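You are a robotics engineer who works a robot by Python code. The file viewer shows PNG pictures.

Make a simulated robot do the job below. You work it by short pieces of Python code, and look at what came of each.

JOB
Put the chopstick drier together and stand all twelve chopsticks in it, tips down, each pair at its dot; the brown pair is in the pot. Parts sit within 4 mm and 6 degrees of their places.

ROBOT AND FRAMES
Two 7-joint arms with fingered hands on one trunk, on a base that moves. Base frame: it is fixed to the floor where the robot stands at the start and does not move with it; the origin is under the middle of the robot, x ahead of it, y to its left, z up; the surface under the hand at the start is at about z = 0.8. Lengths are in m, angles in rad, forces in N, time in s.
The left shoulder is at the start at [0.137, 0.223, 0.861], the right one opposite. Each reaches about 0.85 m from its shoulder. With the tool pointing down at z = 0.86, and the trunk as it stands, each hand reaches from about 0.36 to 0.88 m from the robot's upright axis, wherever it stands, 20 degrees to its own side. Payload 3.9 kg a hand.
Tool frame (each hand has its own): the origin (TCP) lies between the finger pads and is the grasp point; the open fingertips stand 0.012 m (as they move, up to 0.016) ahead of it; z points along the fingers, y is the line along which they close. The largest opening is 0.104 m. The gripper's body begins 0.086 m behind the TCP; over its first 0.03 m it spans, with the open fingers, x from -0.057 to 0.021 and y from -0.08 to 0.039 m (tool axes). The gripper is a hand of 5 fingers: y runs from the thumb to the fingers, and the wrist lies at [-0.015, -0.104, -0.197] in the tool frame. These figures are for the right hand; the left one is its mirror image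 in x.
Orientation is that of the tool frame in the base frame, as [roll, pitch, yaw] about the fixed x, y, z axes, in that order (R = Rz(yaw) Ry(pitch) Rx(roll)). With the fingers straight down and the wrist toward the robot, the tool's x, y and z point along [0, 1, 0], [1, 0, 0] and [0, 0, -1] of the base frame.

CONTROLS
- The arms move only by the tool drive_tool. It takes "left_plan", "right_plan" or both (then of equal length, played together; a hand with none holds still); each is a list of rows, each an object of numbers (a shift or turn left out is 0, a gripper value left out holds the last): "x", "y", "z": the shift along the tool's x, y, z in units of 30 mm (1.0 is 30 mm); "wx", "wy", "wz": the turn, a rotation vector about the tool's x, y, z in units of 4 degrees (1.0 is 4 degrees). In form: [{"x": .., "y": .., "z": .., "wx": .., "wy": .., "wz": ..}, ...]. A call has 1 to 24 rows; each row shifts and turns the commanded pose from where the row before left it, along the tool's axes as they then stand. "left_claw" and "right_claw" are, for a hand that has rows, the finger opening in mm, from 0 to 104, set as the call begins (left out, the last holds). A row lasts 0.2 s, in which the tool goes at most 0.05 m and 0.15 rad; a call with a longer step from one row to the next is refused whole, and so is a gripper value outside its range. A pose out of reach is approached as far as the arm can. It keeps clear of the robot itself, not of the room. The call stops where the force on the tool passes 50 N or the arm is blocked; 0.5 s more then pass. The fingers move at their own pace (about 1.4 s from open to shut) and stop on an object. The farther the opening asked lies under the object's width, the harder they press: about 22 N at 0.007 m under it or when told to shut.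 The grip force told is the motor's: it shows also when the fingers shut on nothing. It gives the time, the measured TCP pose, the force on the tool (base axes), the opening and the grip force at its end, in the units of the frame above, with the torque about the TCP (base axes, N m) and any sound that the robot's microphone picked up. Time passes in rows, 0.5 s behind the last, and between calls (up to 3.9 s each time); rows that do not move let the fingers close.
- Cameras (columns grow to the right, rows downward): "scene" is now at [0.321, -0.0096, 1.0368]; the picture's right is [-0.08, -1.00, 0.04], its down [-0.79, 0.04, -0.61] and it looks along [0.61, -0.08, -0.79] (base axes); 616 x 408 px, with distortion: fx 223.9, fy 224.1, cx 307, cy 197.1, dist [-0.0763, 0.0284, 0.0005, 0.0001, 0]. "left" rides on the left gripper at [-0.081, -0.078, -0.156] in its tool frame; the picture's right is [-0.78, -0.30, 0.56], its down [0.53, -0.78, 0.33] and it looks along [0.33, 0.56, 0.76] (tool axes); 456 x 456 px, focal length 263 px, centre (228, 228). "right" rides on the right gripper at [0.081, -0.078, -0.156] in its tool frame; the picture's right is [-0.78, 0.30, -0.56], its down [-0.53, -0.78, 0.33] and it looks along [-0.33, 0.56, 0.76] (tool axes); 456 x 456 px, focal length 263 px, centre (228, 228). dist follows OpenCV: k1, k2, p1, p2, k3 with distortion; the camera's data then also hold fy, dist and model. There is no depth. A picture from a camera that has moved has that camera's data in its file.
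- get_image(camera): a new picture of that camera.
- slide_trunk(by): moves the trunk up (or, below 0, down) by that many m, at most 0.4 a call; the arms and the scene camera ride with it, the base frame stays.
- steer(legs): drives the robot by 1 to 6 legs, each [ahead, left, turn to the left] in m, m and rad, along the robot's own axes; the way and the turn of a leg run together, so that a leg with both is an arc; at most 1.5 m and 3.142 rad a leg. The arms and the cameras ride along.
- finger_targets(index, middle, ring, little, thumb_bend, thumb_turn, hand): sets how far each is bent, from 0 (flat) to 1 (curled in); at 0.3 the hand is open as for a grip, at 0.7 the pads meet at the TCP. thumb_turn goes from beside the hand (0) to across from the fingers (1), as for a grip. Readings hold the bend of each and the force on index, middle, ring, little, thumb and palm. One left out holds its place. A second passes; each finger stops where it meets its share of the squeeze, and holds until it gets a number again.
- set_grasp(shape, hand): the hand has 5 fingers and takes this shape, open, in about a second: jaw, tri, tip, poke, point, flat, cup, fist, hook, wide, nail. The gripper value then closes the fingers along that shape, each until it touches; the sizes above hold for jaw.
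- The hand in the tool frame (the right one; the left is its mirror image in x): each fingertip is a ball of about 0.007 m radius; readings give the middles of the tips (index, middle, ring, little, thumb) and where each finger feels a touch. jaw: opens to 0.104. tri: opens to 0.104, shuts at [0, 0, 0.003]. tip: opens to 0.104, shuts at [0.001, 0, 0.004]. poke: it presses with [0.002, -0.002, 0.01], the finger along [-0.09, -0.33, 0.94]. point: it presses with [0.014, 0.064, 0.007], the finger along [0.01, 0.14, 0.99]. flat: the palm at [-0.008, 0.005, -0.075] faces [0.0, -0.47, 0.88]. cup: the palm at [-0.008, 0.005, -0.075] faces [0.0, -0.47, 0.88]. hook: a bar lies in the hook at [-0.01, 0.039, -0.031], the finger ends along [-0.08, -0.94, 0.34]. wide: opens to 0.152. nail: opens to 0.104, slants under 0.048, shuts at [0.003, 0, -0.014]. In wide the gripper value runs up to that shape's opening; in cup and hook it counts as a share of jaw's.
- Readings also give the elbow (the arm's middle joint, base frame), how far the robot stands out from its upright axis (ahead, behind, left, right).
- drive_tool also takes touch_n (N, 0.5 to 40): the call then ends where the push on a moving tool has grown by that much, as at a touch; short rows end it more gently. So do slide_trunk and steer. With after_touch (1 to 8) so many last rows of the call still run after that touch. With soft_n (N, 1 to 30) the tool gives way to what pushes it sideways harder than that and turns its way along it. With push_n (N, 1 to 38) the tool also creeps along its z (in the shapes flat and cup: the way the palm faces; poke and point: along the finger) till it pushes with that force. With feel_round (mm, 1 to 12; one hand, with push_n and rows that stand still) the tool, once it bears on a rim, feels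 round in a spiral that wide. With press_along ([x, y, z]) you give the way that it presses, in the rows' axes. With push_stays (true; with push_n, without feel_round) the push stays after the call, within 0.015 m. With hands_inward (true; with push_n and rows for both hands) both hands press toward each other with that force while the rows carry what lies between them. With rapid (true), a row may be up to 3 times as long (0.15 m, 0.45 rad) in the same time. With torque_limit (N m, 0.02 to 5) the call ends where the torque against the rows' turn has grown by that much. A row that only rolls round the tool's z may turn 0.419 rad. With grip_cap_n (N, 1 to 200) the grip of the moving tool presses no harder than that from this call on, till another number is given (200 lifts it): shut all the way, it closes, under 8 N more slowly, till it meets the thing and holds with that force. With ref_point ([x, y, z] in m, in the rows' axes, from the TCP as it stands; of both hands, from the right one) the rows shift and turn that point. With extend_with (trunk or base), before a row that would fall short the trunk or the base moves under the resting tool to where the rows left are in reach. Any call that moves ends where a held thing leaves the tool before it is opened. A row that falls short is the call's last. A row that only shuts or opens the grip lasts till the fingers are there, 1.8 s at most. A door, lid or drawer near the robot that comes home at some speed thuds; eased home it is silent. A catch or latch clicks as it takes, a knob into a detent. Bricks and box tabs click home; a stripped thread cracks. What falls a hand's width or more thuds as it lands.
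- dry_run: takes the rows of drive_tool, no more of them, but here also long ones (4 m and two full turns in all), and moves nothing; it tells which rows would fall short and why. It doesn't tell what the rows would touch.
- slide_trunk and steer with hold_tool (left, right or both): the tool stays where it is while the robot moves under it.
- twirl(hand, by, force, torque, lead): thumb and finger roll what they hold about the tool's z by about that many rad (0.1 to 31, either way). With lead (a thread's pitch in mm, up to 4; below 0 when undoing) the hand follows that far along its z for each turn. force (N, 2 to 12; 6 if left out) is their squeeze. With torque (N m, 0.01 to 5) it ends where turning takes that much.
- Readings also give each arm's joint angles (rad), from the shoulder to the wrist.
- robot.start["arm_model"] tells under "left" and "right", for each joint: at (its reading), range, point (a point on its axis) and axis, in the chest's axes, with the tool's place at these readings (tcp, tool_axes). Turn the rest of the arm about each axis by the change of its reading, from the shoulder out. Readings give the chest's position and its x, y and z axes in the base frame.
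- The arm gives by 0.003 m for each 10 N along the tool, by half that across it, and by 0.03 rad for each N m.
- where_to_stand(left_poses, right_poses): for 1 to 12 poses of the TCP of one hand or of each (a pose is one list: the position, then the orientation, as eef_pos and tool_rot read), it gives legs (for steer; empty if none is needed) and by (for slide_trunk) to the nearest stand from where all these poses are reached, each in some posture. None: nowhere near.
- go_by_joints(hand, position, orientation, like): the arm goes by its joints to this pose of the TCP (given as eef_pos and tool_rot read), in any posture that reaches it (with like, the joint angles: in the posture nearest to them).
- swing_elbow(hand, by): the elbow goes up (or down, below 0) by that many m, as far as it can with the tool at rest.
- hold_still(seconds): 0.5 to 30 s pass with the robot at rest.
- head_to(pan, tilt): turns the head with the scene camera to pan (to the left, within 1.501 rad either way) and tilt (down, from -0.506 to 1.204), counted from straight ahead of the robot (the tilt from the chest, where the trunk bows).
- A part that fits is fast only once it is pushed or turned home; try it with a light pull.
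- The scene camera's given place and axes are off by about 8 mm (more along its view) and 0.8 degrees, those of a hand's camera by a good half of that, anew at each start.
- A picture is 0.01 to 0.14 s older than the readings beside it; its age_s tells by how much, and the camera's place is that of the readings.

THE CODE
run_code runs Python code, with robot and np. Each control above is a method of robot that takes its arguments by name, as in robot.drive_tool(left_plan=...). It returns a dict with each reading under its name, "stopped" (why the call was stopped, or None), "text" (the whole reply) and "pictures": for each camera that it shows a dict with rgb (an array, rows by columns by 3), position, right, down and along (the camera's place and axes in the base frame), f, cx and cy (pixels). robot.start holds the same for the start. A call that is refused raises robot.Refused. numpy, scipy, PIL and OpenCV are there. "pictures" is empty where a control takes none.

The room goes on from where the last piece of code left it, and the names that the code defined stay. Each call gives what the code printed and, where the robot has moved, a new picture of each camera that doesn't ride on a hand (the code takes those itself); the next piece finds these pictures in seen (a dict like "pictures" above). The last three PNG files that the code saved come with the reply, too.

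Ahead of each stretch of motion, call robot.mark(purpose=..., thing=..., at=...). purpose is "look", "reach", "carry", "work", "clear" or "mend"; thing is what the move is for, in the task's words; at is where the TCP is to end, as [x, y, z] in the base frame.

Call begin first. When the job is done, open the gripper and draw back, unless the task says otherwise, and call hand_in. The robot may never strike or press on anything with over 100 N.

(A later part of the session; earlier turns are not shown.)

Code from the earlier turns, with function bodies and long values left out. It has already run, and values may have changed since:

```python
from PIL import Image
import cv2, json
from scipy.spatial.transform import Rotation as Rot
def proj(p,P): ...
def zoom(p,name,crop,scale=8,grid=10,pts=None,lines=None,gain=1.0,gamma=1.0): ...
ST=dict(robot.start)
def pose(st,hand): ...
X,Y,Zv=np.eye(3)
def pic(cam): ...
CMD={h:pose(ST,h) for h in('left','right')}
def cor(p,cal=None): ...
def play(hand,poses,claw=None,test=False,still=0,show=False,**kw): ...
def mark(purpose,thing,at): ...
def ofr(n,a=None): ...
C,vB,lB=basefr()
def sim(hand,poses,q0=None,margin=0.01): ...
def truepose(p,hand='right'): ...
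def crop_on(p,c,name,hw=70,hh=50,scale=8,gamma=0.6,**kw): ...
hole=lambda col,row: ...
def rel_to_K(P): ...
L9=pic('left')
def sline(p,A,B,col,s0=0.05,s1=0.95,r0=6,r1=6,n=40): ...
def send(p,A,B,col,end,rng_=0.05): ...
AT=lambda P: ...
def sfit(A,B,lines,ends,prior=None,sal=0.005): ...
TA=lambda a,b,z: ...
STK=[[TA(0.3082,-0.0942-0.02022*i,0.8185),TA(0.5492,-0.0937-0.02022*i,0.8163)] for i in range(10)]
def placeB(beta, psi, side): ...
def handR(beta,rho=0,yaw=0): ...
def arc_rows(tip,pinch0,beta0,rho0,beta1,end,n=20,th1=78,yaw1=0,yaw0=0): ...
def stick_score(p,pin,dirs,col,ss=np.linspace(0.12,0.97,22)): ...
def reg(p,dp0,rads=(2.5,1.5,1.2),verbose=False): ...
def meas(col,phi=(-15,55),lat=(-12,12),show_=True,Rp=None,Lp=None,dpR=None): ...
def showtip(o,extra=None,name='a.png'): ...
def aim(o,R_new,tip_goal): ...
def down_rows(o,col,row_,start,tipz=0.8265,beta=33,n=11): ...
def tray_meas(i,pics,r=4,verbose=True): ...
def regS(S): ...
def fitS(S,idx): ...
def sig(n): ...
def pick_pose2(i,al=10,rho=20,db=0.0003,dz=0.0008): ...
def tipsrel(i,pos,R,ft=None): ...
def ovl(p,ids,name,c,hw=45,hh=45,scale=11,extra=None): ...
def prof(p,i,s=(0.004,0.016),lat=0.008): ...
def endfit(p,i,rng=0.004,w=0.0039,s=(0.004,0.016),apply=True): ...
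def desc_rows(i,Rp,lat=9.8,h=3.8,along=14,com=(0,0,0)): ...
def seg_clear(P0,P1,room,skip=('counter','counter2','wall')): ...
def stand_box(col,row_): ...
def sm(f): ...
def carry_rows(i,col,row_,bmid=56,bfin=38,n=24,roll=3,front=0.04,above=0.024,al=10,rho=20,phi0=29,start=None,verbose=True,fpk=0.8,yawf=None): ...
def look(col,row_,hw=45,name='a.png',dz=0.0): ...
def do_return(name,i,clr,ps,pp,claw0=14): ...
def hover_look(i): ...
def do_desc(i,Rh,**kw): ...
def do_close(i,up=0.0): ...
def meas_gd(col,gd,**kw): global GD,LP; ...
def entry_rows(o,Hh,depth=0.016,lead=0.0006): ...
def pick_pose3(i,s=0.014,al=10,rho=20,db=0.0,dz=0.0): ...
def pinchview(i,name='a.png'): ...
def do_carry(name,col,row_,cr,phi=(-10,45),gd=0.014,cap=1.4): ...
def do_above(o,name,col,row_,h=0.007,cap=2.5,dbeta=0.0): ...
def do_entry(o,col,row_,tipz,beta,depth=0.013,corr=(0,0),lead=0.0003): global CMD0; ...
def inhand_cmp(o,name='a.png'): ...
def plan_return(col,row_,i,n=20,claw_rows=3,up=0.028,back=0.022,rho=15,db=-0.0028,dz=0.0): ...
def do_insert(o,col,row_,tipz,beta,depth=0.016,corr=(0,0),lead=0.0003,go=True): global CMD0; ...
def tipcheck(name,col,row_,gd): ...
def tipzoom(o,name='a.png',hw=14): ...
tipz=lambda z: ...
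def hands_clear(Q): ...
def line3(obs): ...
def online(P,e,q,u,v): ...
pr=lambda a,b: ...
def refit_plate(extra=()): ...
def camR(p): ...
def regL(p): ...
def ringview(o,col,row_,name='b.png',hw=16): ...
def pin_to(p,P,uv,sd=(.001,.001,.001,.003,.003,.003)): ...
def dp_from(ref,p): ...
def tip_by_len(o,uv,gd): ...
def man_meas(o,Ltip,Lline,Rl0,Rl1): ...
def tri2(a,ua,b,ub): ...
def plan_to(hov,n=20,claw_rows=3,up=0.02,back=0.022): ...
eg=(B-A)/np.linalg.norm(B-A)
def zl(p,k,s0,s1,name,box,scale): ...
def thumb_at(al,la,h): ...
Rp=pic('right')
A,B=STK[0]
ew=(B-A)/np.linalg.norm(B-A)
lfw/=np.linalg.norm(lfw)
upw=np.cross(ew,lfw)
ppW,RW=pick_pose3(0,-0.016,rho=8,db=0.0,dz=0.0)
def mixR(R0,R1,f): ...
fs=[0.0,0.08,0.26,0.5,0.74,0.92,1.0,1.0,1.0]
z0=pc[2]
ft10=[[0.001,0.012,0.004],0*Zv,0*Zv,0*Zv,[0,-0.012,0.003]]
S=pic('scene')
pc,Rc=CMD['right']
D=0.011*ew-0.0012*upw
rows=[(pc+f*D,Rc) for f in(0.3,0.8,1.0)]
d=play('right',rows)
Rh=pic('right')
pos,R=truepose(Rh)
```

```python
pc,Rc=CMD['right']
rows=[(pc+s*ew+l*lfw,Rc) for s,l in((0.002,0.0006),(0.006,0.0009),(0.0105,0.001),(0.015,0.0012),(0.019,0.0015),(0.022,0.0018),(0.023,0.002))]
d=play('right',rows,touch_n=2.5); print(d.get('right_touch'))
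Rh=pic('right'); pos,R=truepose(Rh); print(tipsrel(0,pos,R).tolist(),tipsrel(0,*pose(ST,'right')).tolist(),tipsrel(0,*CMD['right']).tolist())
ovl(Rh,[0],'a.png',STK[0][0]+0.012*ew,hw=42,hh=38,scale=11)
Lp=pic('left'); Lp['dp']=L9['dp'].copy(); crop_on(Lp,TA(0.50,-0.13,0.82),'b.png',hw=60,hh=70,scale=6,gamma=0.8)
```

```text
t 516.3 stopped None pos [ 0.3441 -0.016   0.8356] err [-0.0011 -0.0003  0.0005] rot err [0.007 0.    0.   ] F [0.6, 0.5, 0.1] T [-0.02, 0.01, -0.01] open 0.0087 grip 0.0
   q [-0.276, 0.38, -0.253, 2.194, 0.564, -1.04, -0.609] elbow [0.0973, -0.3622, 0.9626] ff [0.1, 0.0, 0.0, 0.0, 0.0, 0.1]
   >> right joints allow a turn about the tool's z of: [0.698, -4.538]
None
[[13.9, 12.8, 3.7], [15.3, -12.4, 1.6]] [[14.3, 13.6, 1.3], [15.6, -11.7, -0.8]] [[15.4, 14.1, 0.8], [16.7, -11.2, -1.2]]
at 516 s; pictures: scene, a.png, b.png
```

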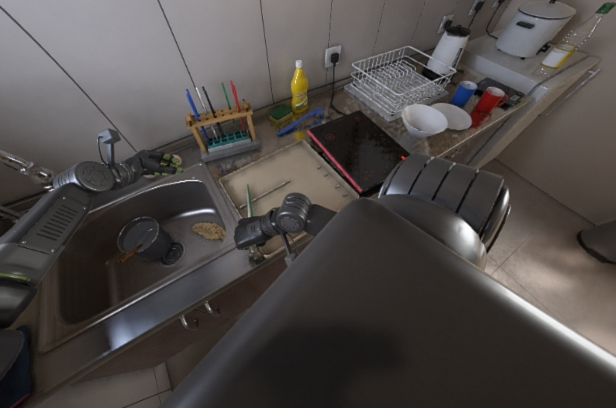

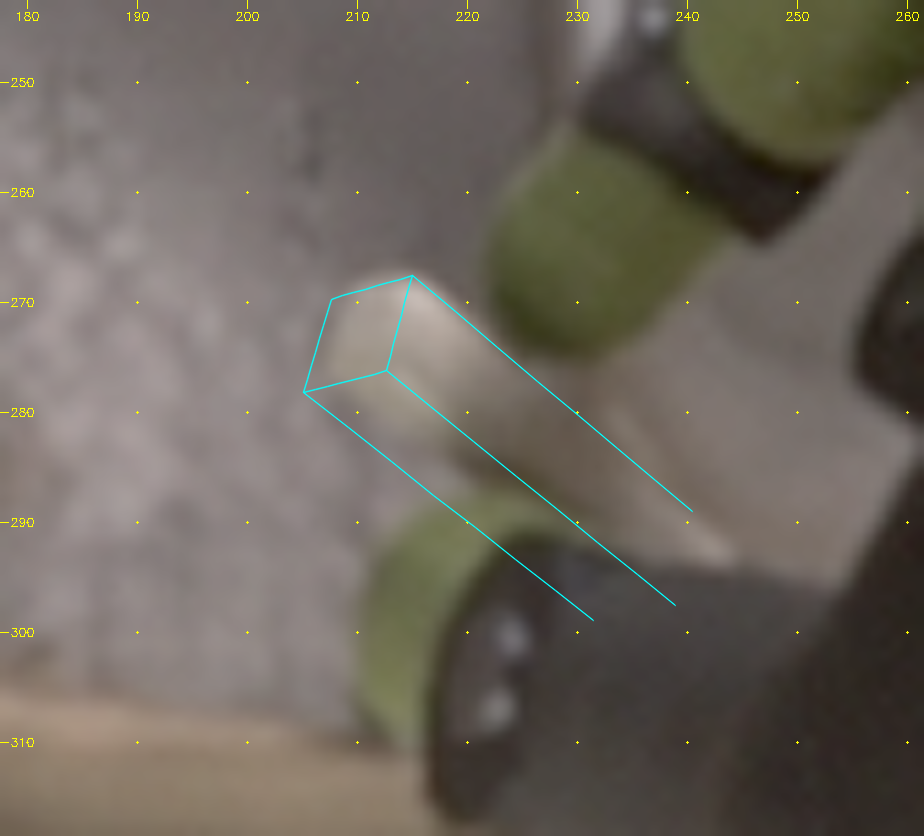

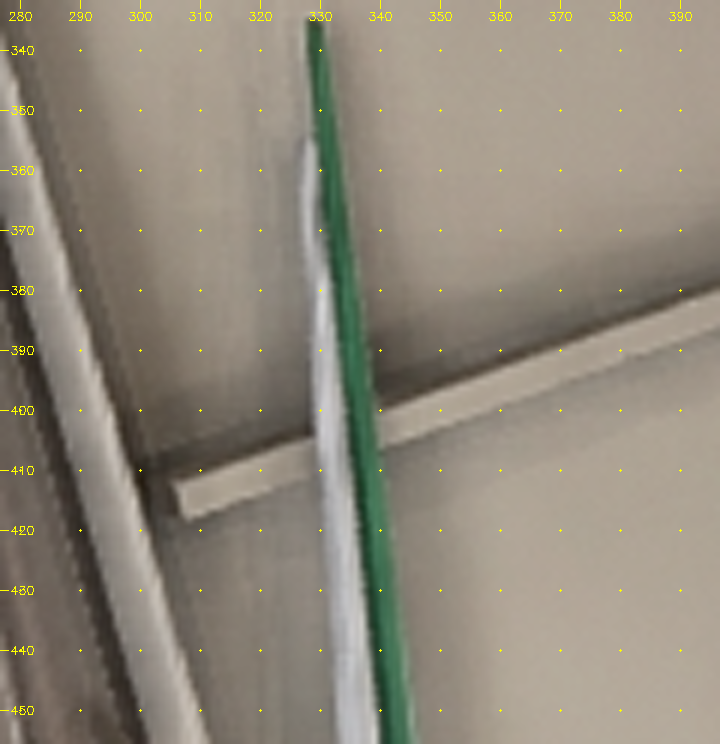

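```python
pc,Rc=CMD['right']
d=play('right',[],claw=0,still=5,grip_cap_n=3)
print(ST['right_bend'])
pinchview(0)
Lp=pic('left'); Lp['dp']=L9['dp'].copy(); crop_on(Lp,TA(0.50,-0.13,0.82),'b.png',hw=60,hh=70,scale=6,gamma=0.8)
```

```text
t 517.9 stopped None pos [ 0.3439 -0.0163  0.8354] err [-0.0013 -0.0006  0.0003] rot err [0.007 0.    0.   ] F [0.1, 0.1, 0.3] T [-0.04, 0.02, -0.02] open 0.0016 grip 2.6
   q [-0.278, 0.382, -0.253, 2.194, 0.564, -1.04, -0.611] elbow [0.0978, -0.3631, 0.9657] ff [3.3, 0.0, 0.0, 0.0, 3.3, 0.0]
   >> right joints allow a turn about the tool's z of: [0.698, -4.538]
[0.67, 0.97, 0.99, 1.0, 0.69, 1.0]
[0.0005 0.0073 0.0057] [ 0.0002 -0.0095  0.0034] [[15.1, 8.0, 1.5], [15.0, -9.0, 1.3]] [[0.0011, 0.0031, 0.004], None, None, None, [-0.0001, -0.0043, 0.0038]]
at 518 s; pictures: scene, a.png, b.png
```

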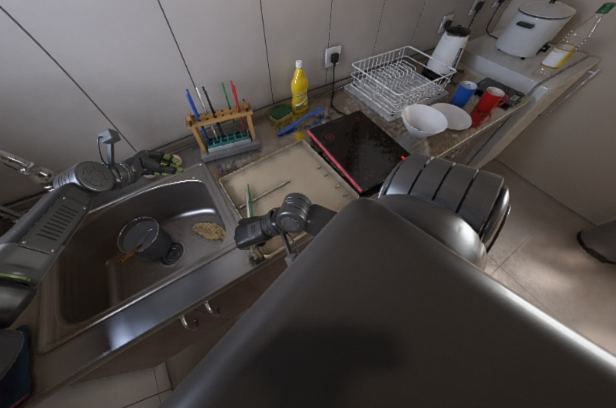

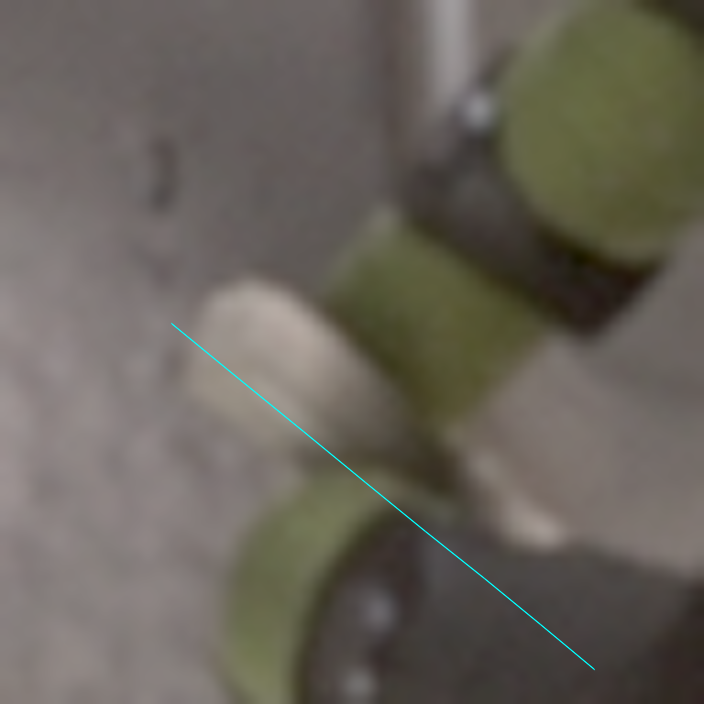

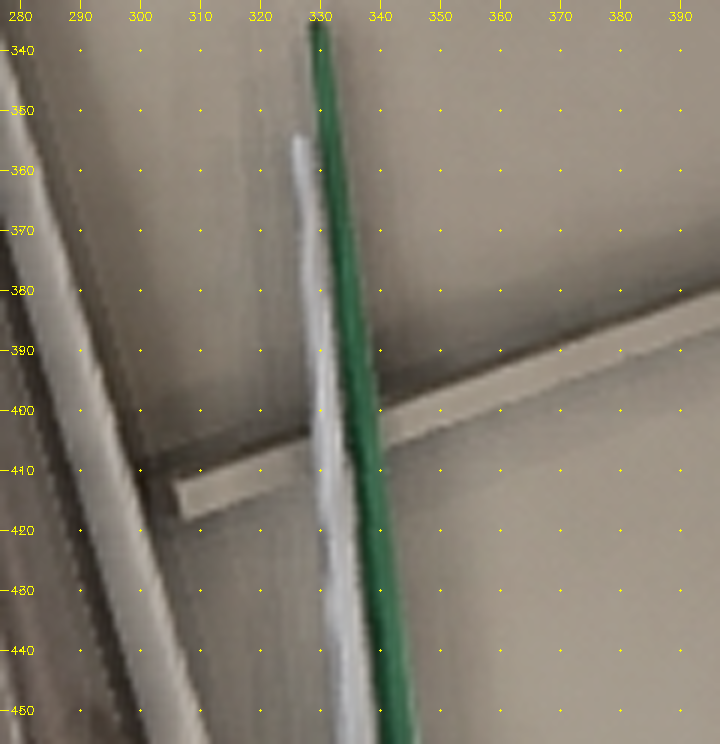

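```python
cr=carry_rows(0,1,-1,bmid=54,bfin=35,phi0=33,front=0.03,above=0.026,rho=8)
print(play('right',cr,test=True))
Q,e_=sim('right',cr); print(hands_clear(Q))
for p,R in cr: print(p.round(3),end=' ')
```

```text
phimax 22 end phi 3 tip K [-86.6  43.1  25.7] min clear (0.06253362034245083, 'plate')
phimax 32 end phi 13 tip K [-47.4  42.9  31. ] min clear (0.03221283327604957, 'plate')
phimax 42 end phi 23 tip K [-9.7 42.3 43.1] min clear (0.015774388796682418, 's2f')
phimax 55 end phi 36 tip K [35.1 41.  68.3] min clear (-0.007330636164750919, 's1b')
err 0.0000 margin 0.16 dq 0.17 dw 0.099 dp 0.031 q end [ 1.18  0.41 -0.26  1.33  0.8  -1.52 -0.98] j6 max -1.05 beta [10, 10, 10, 10, 10, 11, 12, 16, 20, 24, 29, 35, 40, 44, 48, 51, 53, 54, 50, 45, 40, 36, 35, 35]
24 rows: every row is in reach
every row is in reach
(0.099, 'hand1', 'hand8', 15)
[ 0.345 -0.016  0.837] [ 0.346 -0.016  0.843] [ 0.348 -0.016  0.855] [ 0.353 -0.017  0.873] [ 0.361 -0.019  0.896] [ 0.374 -0.021  0.923] [ 0.391 -0.025  0.948] [ 0.411 -0.029  0.97 ] [ 0.433 -0.034  0.99 ] [ 0.451 -0.037  1.014] [ 0.466 -0.037  1.04 ] [ 0.481 -0.036  1.065] [ 0.498 -0.033  1.091] [ 0.516 -0.029  1.115] [ 0.535 -0.025  1.137] [ 0.557 -0.021  1.158] [ 0.581 -0.017  1.176] [ 0.607 -0.013  1.191] [ 0.635 -0.01   1.203] [ 0.66  -0.008  1.21 ] [ 0.681 -0.007  1.213] [ 0.698 -0.007  1.215] [ 0.709 -0.007  1.215] [ 0.712 -0.007  1.215]
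at 518 s; pictures: scene
```

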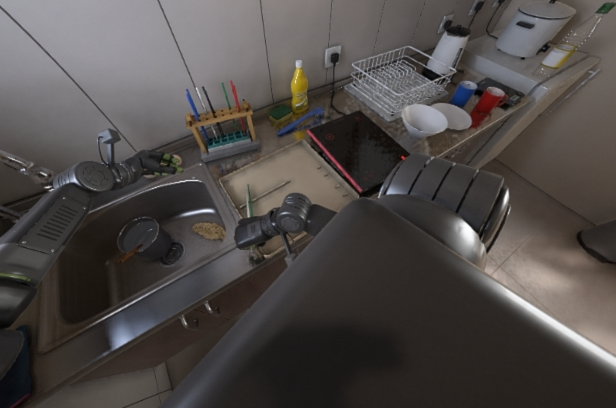

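```python
o=do_carry('white',1,-1,cr,phi=(-18,45),gd=0.015,cap=1.4)
```

```text
t 523.8 stopped None pos [ 0.7132 -0.0078  1.215 ] err [ 0.0009 -0.0007 -0.0001] rot err [ 0.006 -0.001  0.003] F [0.9, -0.3, -0.4] T [0.02, -0.01, -0.01] open 0.0041 grip 1.8
   q [1.162, 0.417, -0.25, 1.361, 0.806, -1.534, -0.972] elbow [0.4214, -0.2287, 1.1636] ff [2.1, 0.1, 0.0, 0.0, 2.0, 0.0]
   >> right joints allow a turn about the tool's z of: [3.665, -1.222]
[0.0015, 0.0088, 0.0048] [0.0002, -0.0095, 0.0034] [[0.0009, 0.0027, 0.0037], None, None, None, [-0.001, -0.0028, 0.0024]]
tip K [-16.6  44.8  36.6] phi 21.6 lat -1.1 gd 15.8 ih tip [ 54.3 -14.2 222.4] scores 129.0 117.0 ends [('r', -0.2), ('l', -1.2)] res 2.2 dpR [ 0.2  0.3 -0.3  1.3 -2.   0.7]
hole K [-13.9  42.2]
at 524 s; pictures: scene, a.png, b.png
```

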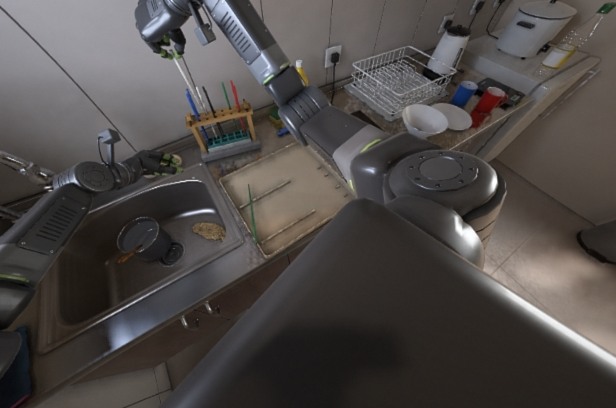

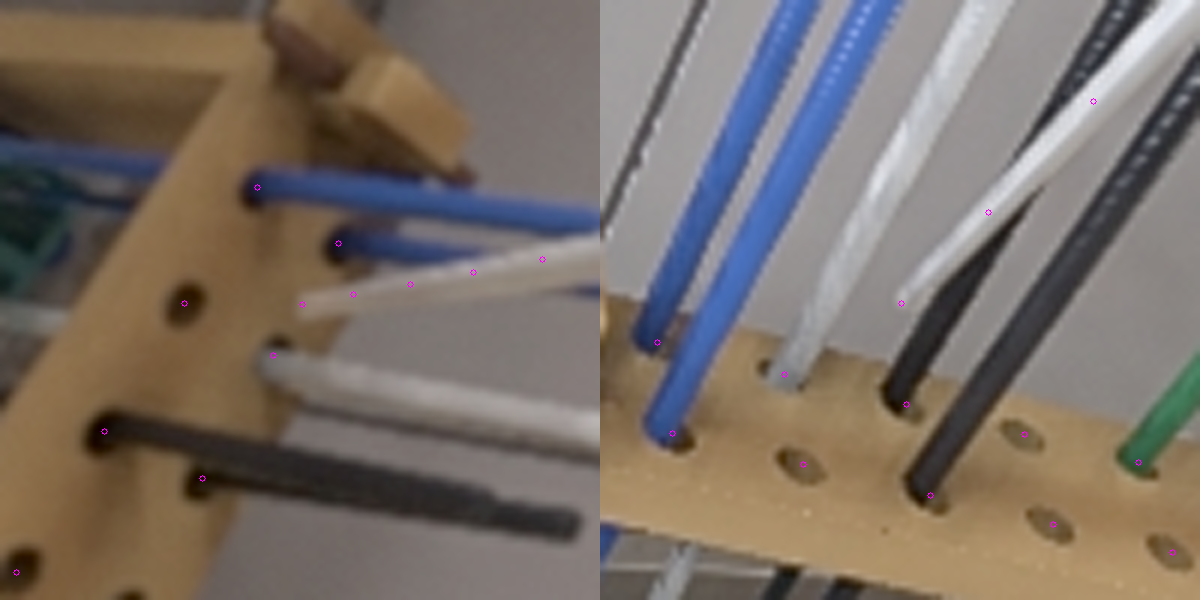

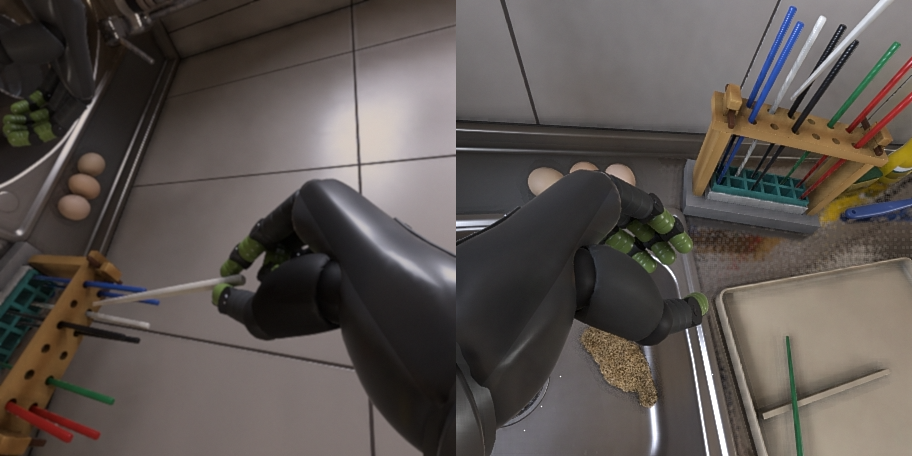

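```python
o=do_above(o,'white',1,-1,h=0.007,cap=2.5,dbeta=-6.0)
```

```text
t 524.9 stopped None pos [ 0.7349 -0.0113  1.1917] err [ 0.     -0.0001 -0.0015] rot err [0.    0.    0.003] F [0.5, 0.5, 0.4] T [-0.01, 0.02, 0.01] open 0.0025 grip 2.8
   q [1.218, 0.398, -0.248, 1.154, 0.84, -1.518, -1.037] elbow [0.4269, -0.2215, 1.178] ff [2.5, 0.0, 0.1, 0.0, 2.6, 0.1]
   >> right joints allow a turn about the tool's z of: [3.142, -0.698]
tip K [-13.8  38.9   7.8] phi 16.6 lat -1.8 gd 15.6 ih tip [ 51.2 -17.  222.3] scores 127.0 148.0 ends [('r', -7.0), ('l', 0.7)] res 3.2 dpR [-0.6  1.   0.4  1.1 -2.   1.4]
hole K [-13.9  42.2]
at 525 s; pictures: scene, a.png, b.png
```

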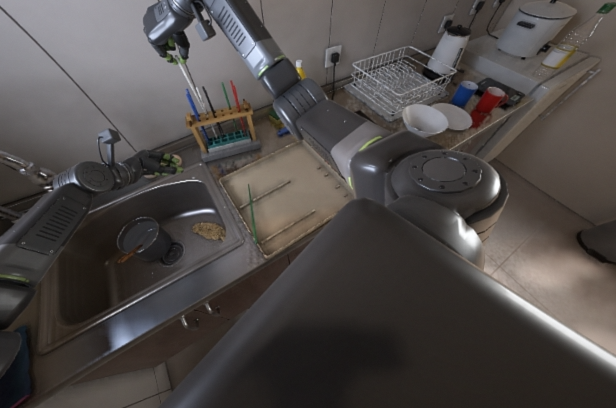

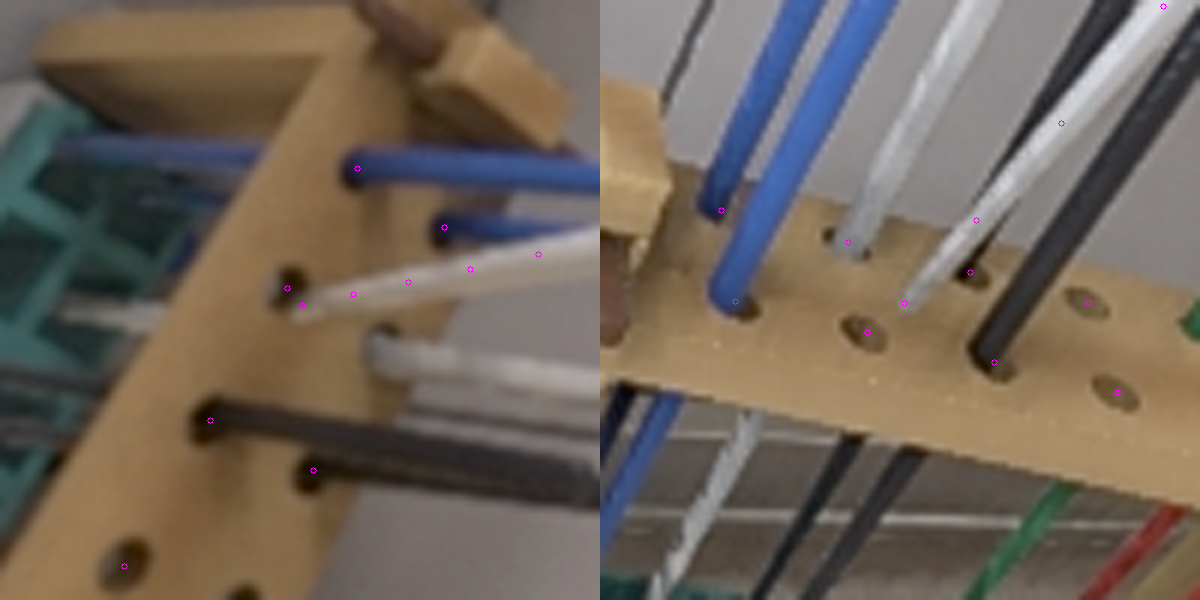

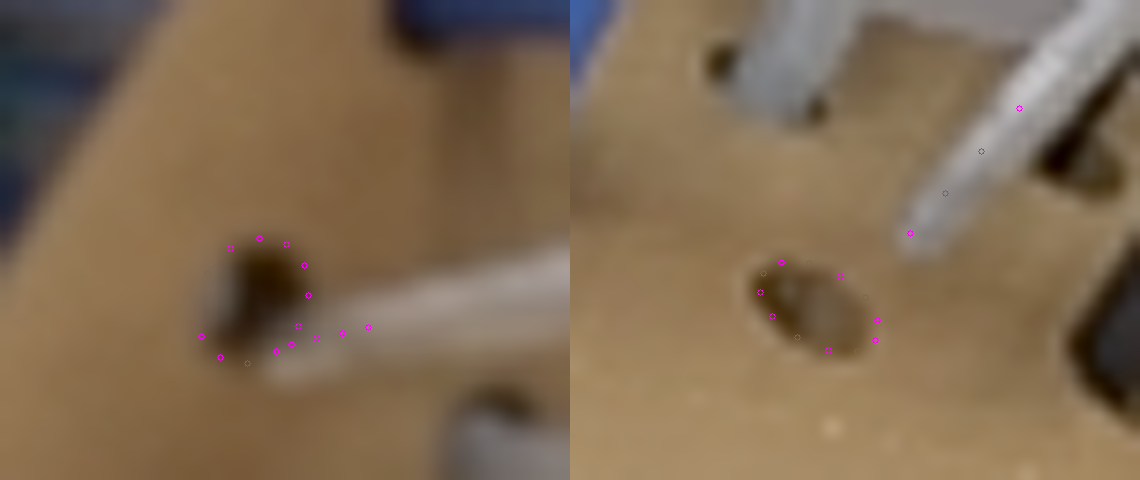

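```python
H=hole(1,-1); cR,cL=cor(o['Rp']),cor(o['Lp'])
def ringuv(p,x,y,hw=16):
    uv=proj(cor(p),H)[0]; u_,v_=int(np.clip(uv[0],hw,430)),int(np.clip(uv[1],hw+3,430))
    return (u_-hw+(x+0.5)/15-0.5, v_-hw-3+(y+0.5)/15-0.5)
Ph,e1=tri2(cR,ringuv(o['Rp'],254,304),cL,ringuv(o['Lp'],812-570,309))
Pt,e2=tri2(cR,ringuv(o['Rp'],274,366),cL,ringuv(o['Lp'],913-570,246))
print(rel_to_K(Ph),e1,rel_to_K(Pt),e2,rel_to_K(H),rel_to_K(o['B']))
om=man_meas(o,ringuv(o['Lp'],913-570,246),ringuv(o['Lp'],1110-570,10),ringuv(o['Rp'],290,358),(200,277.5))
zoom(cor(o['Rp']),'a.png',(50,255,250,320),6,grid=10,gamma=0.7,pts=[o['A']+s*(o['B']-o['A']) for s in np.linspace(0,1,11)])
```

```text
[-13.1  42.2   5.3] 0.06949898863215598 [-12.8  37.3  12.2] 0.31607383817370127 [-13.9  42.2   6.2] [-13.8  38.9  14. ]
angle ray/plane 42.1 pinch off plane mm 9.0
tip K [-13.   37.6  12.5] phi 16.2 17.1 lat -1.3 -3.5 gd 13.9
ihB [ 0.0512 -0.0184  0.224 ]
at 525 s; pictures: a.png
```

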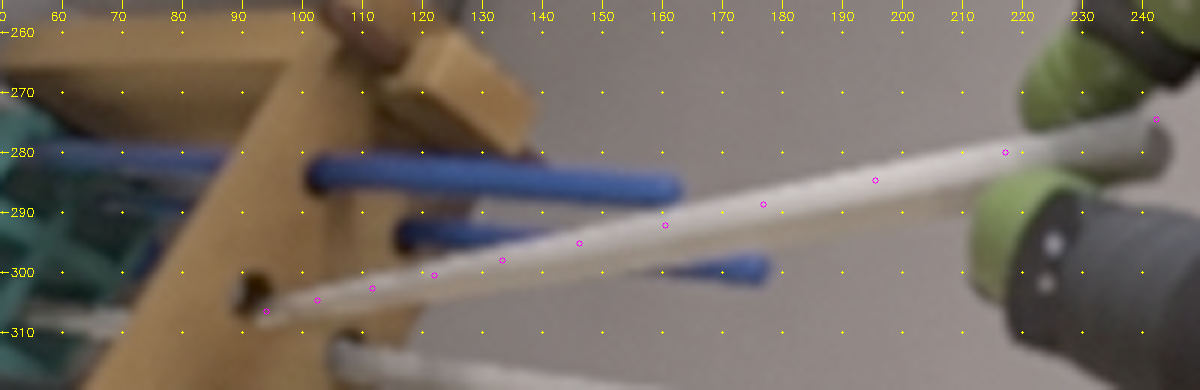

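```python
Rk,tk=ofr('K'); Bn=H+Rk@np.array([0.0003,-0.0048,0.007])
ft=np.array(ST['right_fingertips']); P=o['pos']+o['R']@((ft[0]+ft[4])/2); e=(Bn-P)/np.linalg.norm(Bn-P); gd=0.241-np.linalg.norm(Bn-P)
o=dict(o); A=Bn-0.241*e; o.update(B=Bn,A=A,e=e,gd=gd,ihA=o['R'].T@(A-o['pos']),ihB=o['R'].T@(Bn-o['pos'])); print(gd)
mark('carry','white chopstick',hole(1,-1)+[0,0,0.107])
dn=do_entry(o,1,-1,tipz=0.846,beta=35)
Q,e_=sim('right',dn); print(hands_clear(Q))
```

```text
0.01474681530855082
err 0.0 q end [ 1.1   0.37 -0.23  0.88  0.85 -1.14 -1.34] end [ 0.7995 -0.0169  1.075 ] [(0.005, 's0f', 'hand0', 0), (0.005, 's1b', 'hand0', 0), (0.008, 's2f', 'hand0', 0)]
16 rows: every row is in reach
t 526.7 stopped None pos [ 0.7368 -0.0082  1.1738] err [-0.0014 -0.0013  0.0006] rot err [0.    0.    0.003] F [-0.9, 1.3, 0.6] T [-0.05, -0.01, 0.01] open 0.0025 grip 2.3
   q [1.183, 0.393, -0.25, 1.15, 0.834, -1.48, -1.049] elbow [0.4221, -0.2215, 1.1666] ff [2.5, 0.1, 0.1, 0.0, 2.5, 0.1]
   >> right joints allow a turn about the tool's z of: [3.142, -0.698]
(0.181, 'hand4', 'hand8', 0)
at 527 s; pictures: scene, b.png, a.png
```

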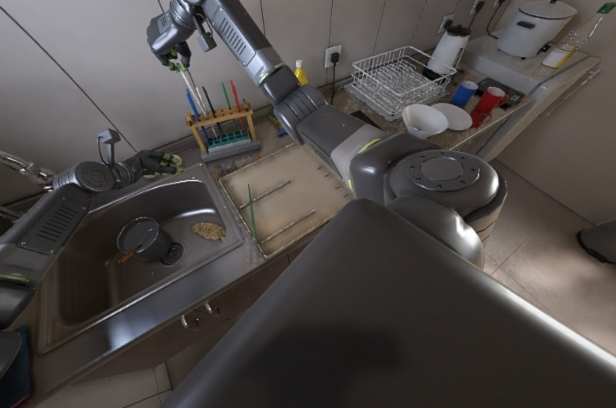

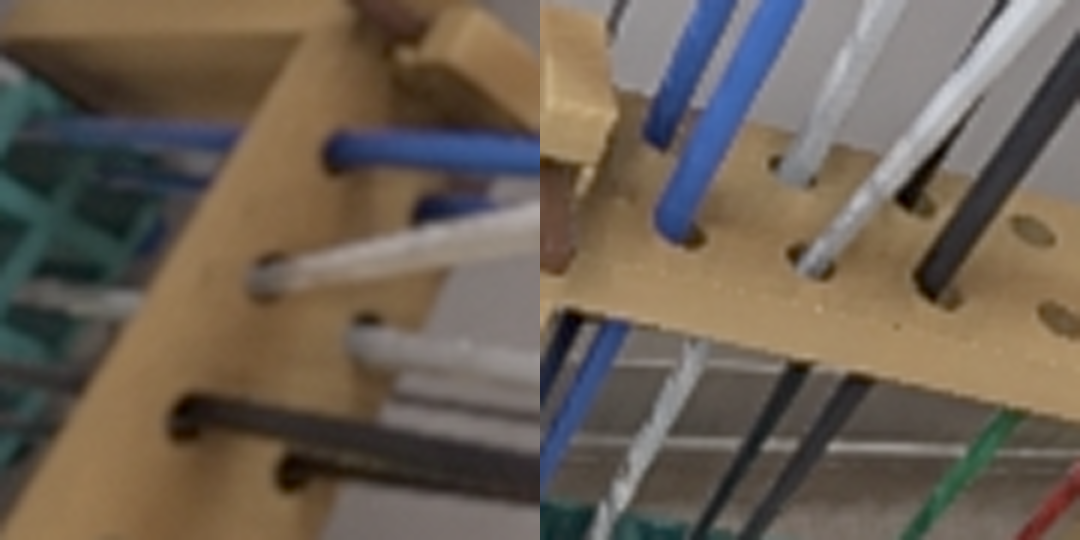

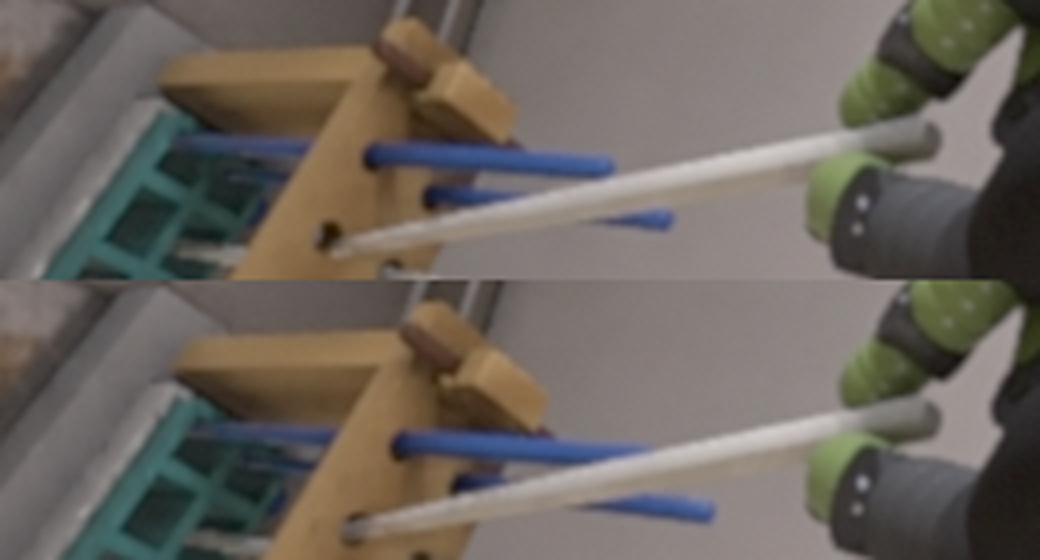

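```python
d=play('right',dn); print(d.get('right_touch'))
def cellcheck(name,col,row_,gd):
    H=hole(col,row_); oo=meas_gd(name,gd,phi=(-6,8),lat=(-5,5),show_=False); Rp,Lp=oo['Rp'],oo['Lp']; C=np.r_[H[:2],0.855]-row_*0.0034*vB
    ims=[]
    for p in(Rp,Lp):
        uv=proj(cor(p),C)[0]; u0=int(np.clip(uv[0]-30,0,396)); v0=int(uv[1]-25)
        ims.append(zoom(cor(p),None,(u0,v0,u0+60,v0+50),10,grid=0,gamma=0.6,pts=[C,oo['B']]))
    ims.append(zoom(cor(Rp),None,(205,255,265,305),10,grid=0,gamma=0.6))
    Image.fromarray(np.hstack(ims)).save('a.png'); print('hole',rel_to_K(H),'tip',rel_to_K(oo['B'])); return oo
oo=cellcheck('white',1,-1,0.015)
Image.fromarray(np.hstack([oo['Rp']['rgb'],oo['Lp']['rgb']])).save('b.png')
```

```text
t 529.0 stopped None pos [ 0.799  -0.0169  1.0731] err [-0.0005 -0.     -0.0019] rot err [0.003 0.003 0.006] F [-0.4, 0.1, -0.4] T [0.06, -0.02, 0.0] open 0.0022 grip 2.6
   q [1.094, 0.374, -0.229, 0.894, 0.859, -1.148, -1.339] elbow [0.4134, -0.2208, 1.1419] ff [2.3, 0.1, 0.1, 0.0, 2.4, 0.1]
   >> right joints allow a turn about the tool's z of: [2.793, -0.524]
[[0.0015, 0.0032, 0.0033], None, None, None, [-0.0008, -0.0035, 0.0035]]
tip K [ -11.5   36.1 -120.8] phi 0.7 lat -2.1 gd 14.9 ih tip [128.6 -24.7 187.8] scores 158.0 196.0 ends [('r', 1.9), ('l', -2.7)] res 1.8 dpR [ 0.3  0.5  0.6  1.5 -4.5  2.5]
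hole [-13.9  42.2   6.2] tip [ -11.5   36.1 -114.6]
at 529 s; pictures: scene, a.png, b.png
```

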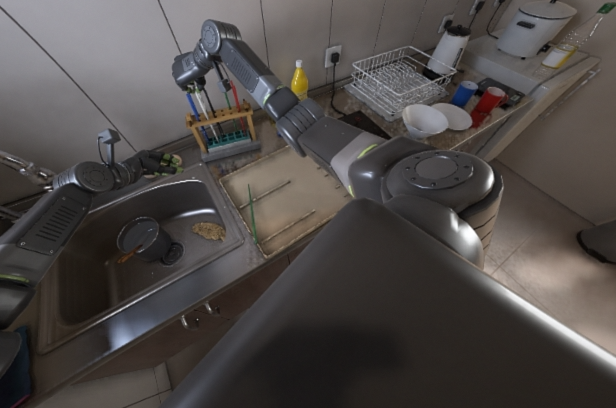

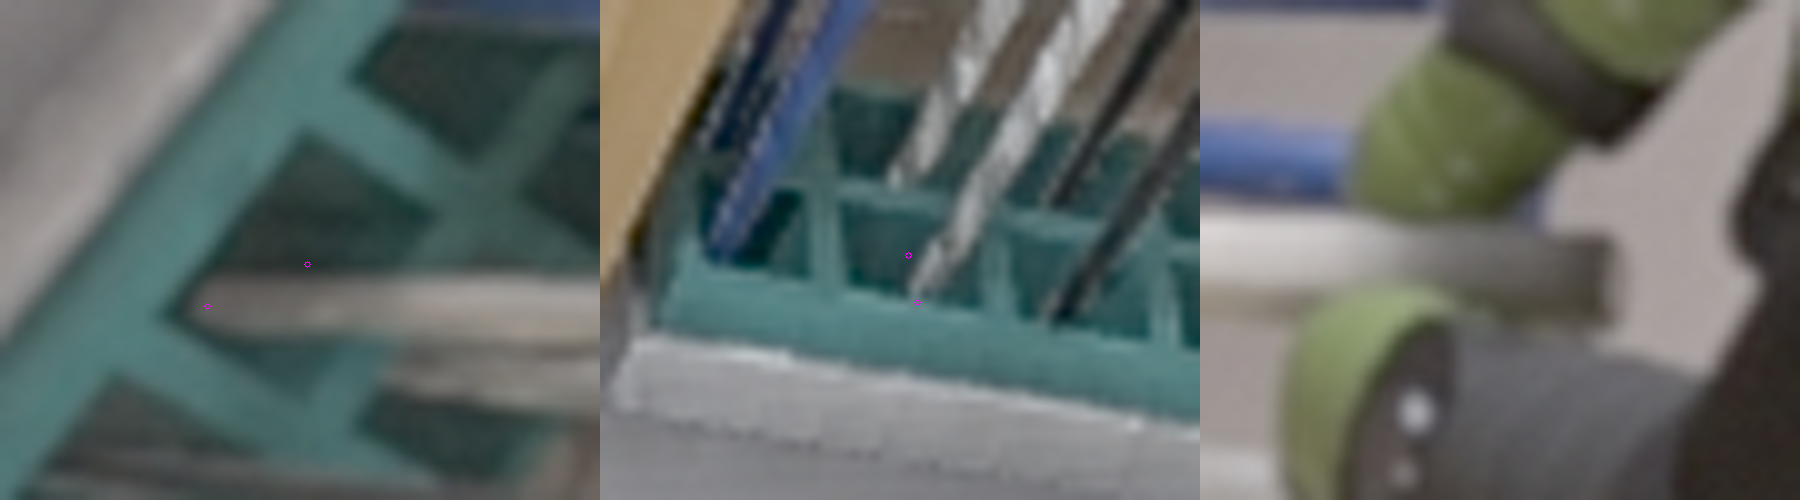

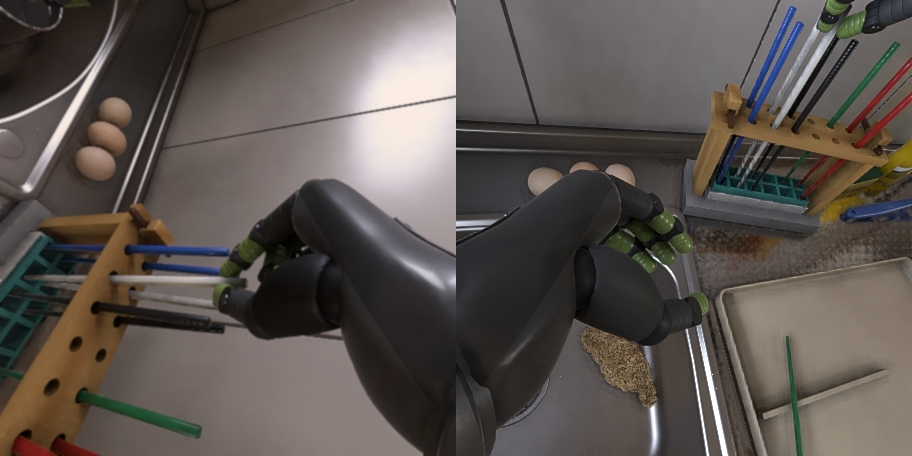

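```python
S=pic('scene'); regS(S); Lp=oo['Lp']
A0,B0=STK[1]; A1,B1=A0+0.019*eg,B0+0.019*eg
ls=[sline(S,A1,B1,'green',0.05,0.95,3,3),sline(Lp,A1,B1,'green',0.55,0.97,5,5)]
print([(m['off'],round(m['score'],1)) if m else None for m in ls])
A2,B2=sfit(A1,B1,ls,[],sal=0.01)
en=[x for x in (send(S,A2,B2,'green',0),send(S,A2,B2,'green',1),send(Lp,A2,B2,'green',1)) if x]; print([(x['end'],round(x['ds']*241,1)) for x in en])
def pri(a,b):
    return [(np.linalg.norm(b-a)-0.241)/0.001,(a[2]-0.8285)/0.001,(b[2]-0.8125)/0.002]
A2,B2=sfit(A2,B2,ls,en,prior=pri,sal=0.02); print(AT(A2),AT(B2),sfit.r.round(1),(sfit.sd*1e3).round(1))
crop_on(S,TA(0.38,-0.10,0.82),'a.png',hw=28,hh=28,scale=16,gamma=0.8,pts=[A2+s*(B2-A2) for s in np.linspace(0,1,13)]+[TA(a,-0.085+(a-0.32)*0.04,0.824) for a in(0.31,0.33,0.35,0.37,0.39,0.41)])
crop_on(Lp,TA(0.50,-0.13,0.82),'b.png',hw=60,hh=70,scale=6,gamma=0.8,pts=[A2+s*(B2-A2) for s in np.linspace(0,1,13)])
```

```text
[((np.float64(1.3), np.float64(-0.2)), 4.0), ((np.float64(0.7), np.float64(0.1)), 5.4)]
[(1, 1.8), (1, -0.3)]
[ 0.3415 -0.0799  0.8282] [ 0.5697 -0.1562  0.8133] [ 0.4 -0.2 -0.4  0.3  0.7 -0.2 -0.   0.   0.   0.  -0.  -0.  -0.1  0.  -0.3  0.4] [1.4 0.8 0.9 0.9 0.8 1.2]
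at 529 s; pictures: a.png, b.png
```

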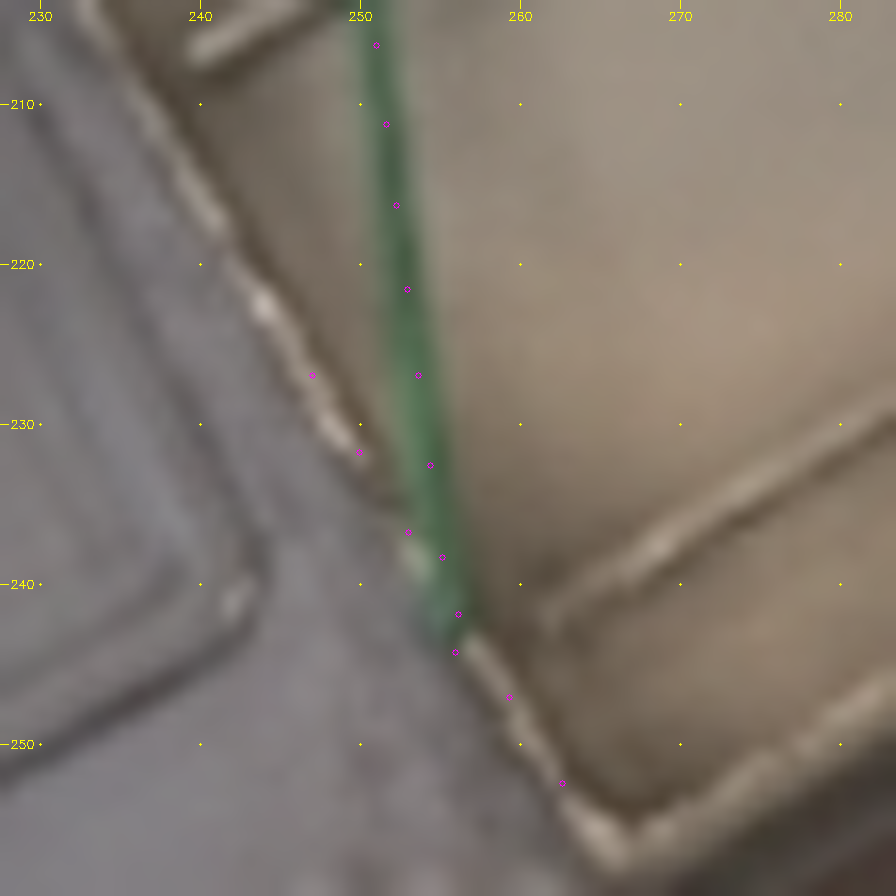

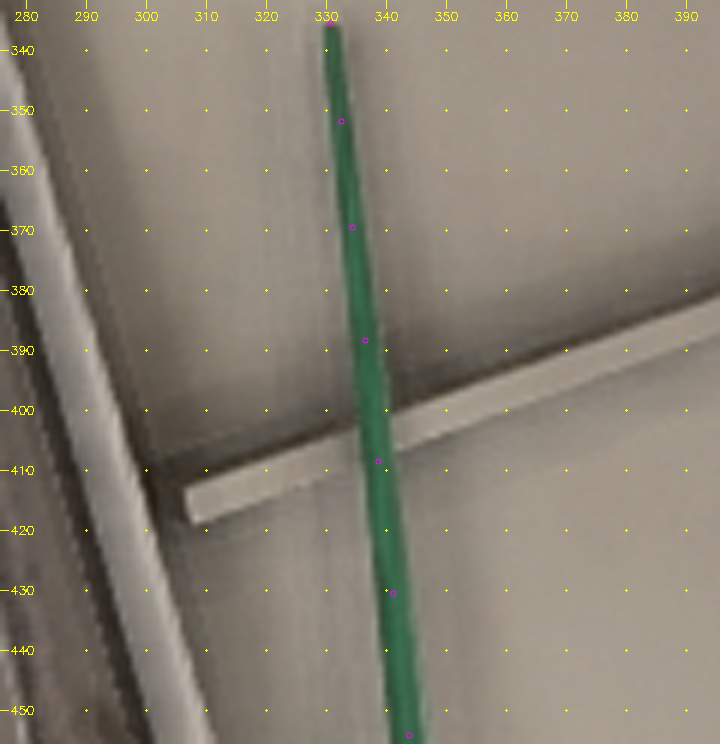

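```python
STK[1]=[A2,B2]
clr,ps,pp=plan_return(1,-1,1,up=0.018,back=0.022,rho=8,db=0.0,dz=0.0)
Q,e_=sim('right',clr+ps); print(hands_clear(Q))
mark('clear','white chopstick',clr[-1][0]); d=play('right',clr,claw=12)
if not d['stopped']:
    mark('reach','green chopstick',pp); d=play('right',ps)
    Rh=pic('right'); Lh=pic('left'); Lh['dp']=L9['dp'].copy()
    print(endfit(Rh,1,rng=0.003,apply=False))
    rimp=[TA(a,-0.085+(a-0.32)*0.04,0.824) for a in np.arange(0.31,0.40,0.01)]
    ovl(Rh,[1],'a.png',STK[1][0]+0.005*eg,hw=45,hh=40,scale=11,extra=rimp)
    Image.fromarray(cv2.resize(Lh['rgb'][:,200:],None,fx=2,fy=2,interpolation=cv2.INTER_CUBIC)).save('b.png')
    pos,R=truepose(Rh); print(tipsrel(1,pos,R).tolist(),tipsrel(1,*pose(ST,'right')).tolist(),ST['right_fingertips'][0],ST['right_fingertips'][4])
```

```text
cost 0.58 {'err': 0.0, 'margin': 0.308, 'dp': 0.035, 'dw': 0.035, 'dq': 0.163, 'length': 0.481, 'turn': 0.51, 'clear': 0.01} q end [-0.24  0.44 -0.19  2.2   0.66 -1.09 -0.63] x [-0.19  0.02 -0.12  0.08  0.03  0.05  0.05 -0.07  0.07  0.07]
   tcp [[0.76, -0.01, 1.08], [0.65, -0.01, 1.01], [0.55, -0.01, 0.96], [0.46, -0.01, 0.91], [0.39, -0.03, 0.87]] elbow z [1.11 1.04 1.   0.98 0.96 0.96 0.97] [(0.01, 'counter', 'hand0', 19), (0.019, 's1f', 'hand0', 0), (0.024, 's0f', 'hand0', 0)]
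[(0.019, 's1f', 'hand0', 0), (0.024, 's0f', 'hand0', 0), (0.026, 's2f', 'hand0', 0), (0.045, 's1b', 'hand0', 0)] j6 max -1.09
(0.062, 'hand1', 'hand0', 12)
t 531.5 stopped None pos [ 0.7766 -0.0161  1.0914] err [-0.0009 -0.001  -0.0016] rot err [-0.001  0.002  0.003] F [0.9, 0.3, -0.1] T [-0.02, 0.0, 0.03] open 0.0095 grip 0.1
   q [1.045, 0.398, -0.23, 1.061, 0.84, -1.222, -1.236] elbow [0.407, -0.2274, 1.1315] ff [0.0, 0.0, 0.0, 0.0, 0.0, 0.0]
   >> right joints allow a turn about the tool's z of: [3.142, -0.698]
t 536.3 stopped None pos [ 0.363  -0.0334  0.8503] err [-0.0017  0.0002 -0.0005] rot err [ 0.001 -0.001  0.002] F [0.1, -0.8, 0.0] T [0.01, 0.0, 0.0] open 0.0095 grip 0.1
   q [-0.248, 0.426, -0.185, 2.208, 0.663, -1.094, -0.642] elbow [0.1138, -0.3723, 0.9695] ff [0.0, 0.0, 0.1, 0.0, 0.0, 0.1]
   >> right joints allow a turn about the tool's z of: [0.698, -4.363]
1 green perp 0.2 half width 3.5 -> left 0.2 mm score 3.7
0.0002393184669923746
[[12.8, 12.1, 21.6], [13.1, -14.9, 19.6]] [[12.9, 12.7, 20.1], [13.2, -14.2, 17.9]] [0.0006, 0.0128, 0.0047] [0.0002, -0.0142, 0.0031]
at 536 s; pictures: scene, a.png, b.png
```

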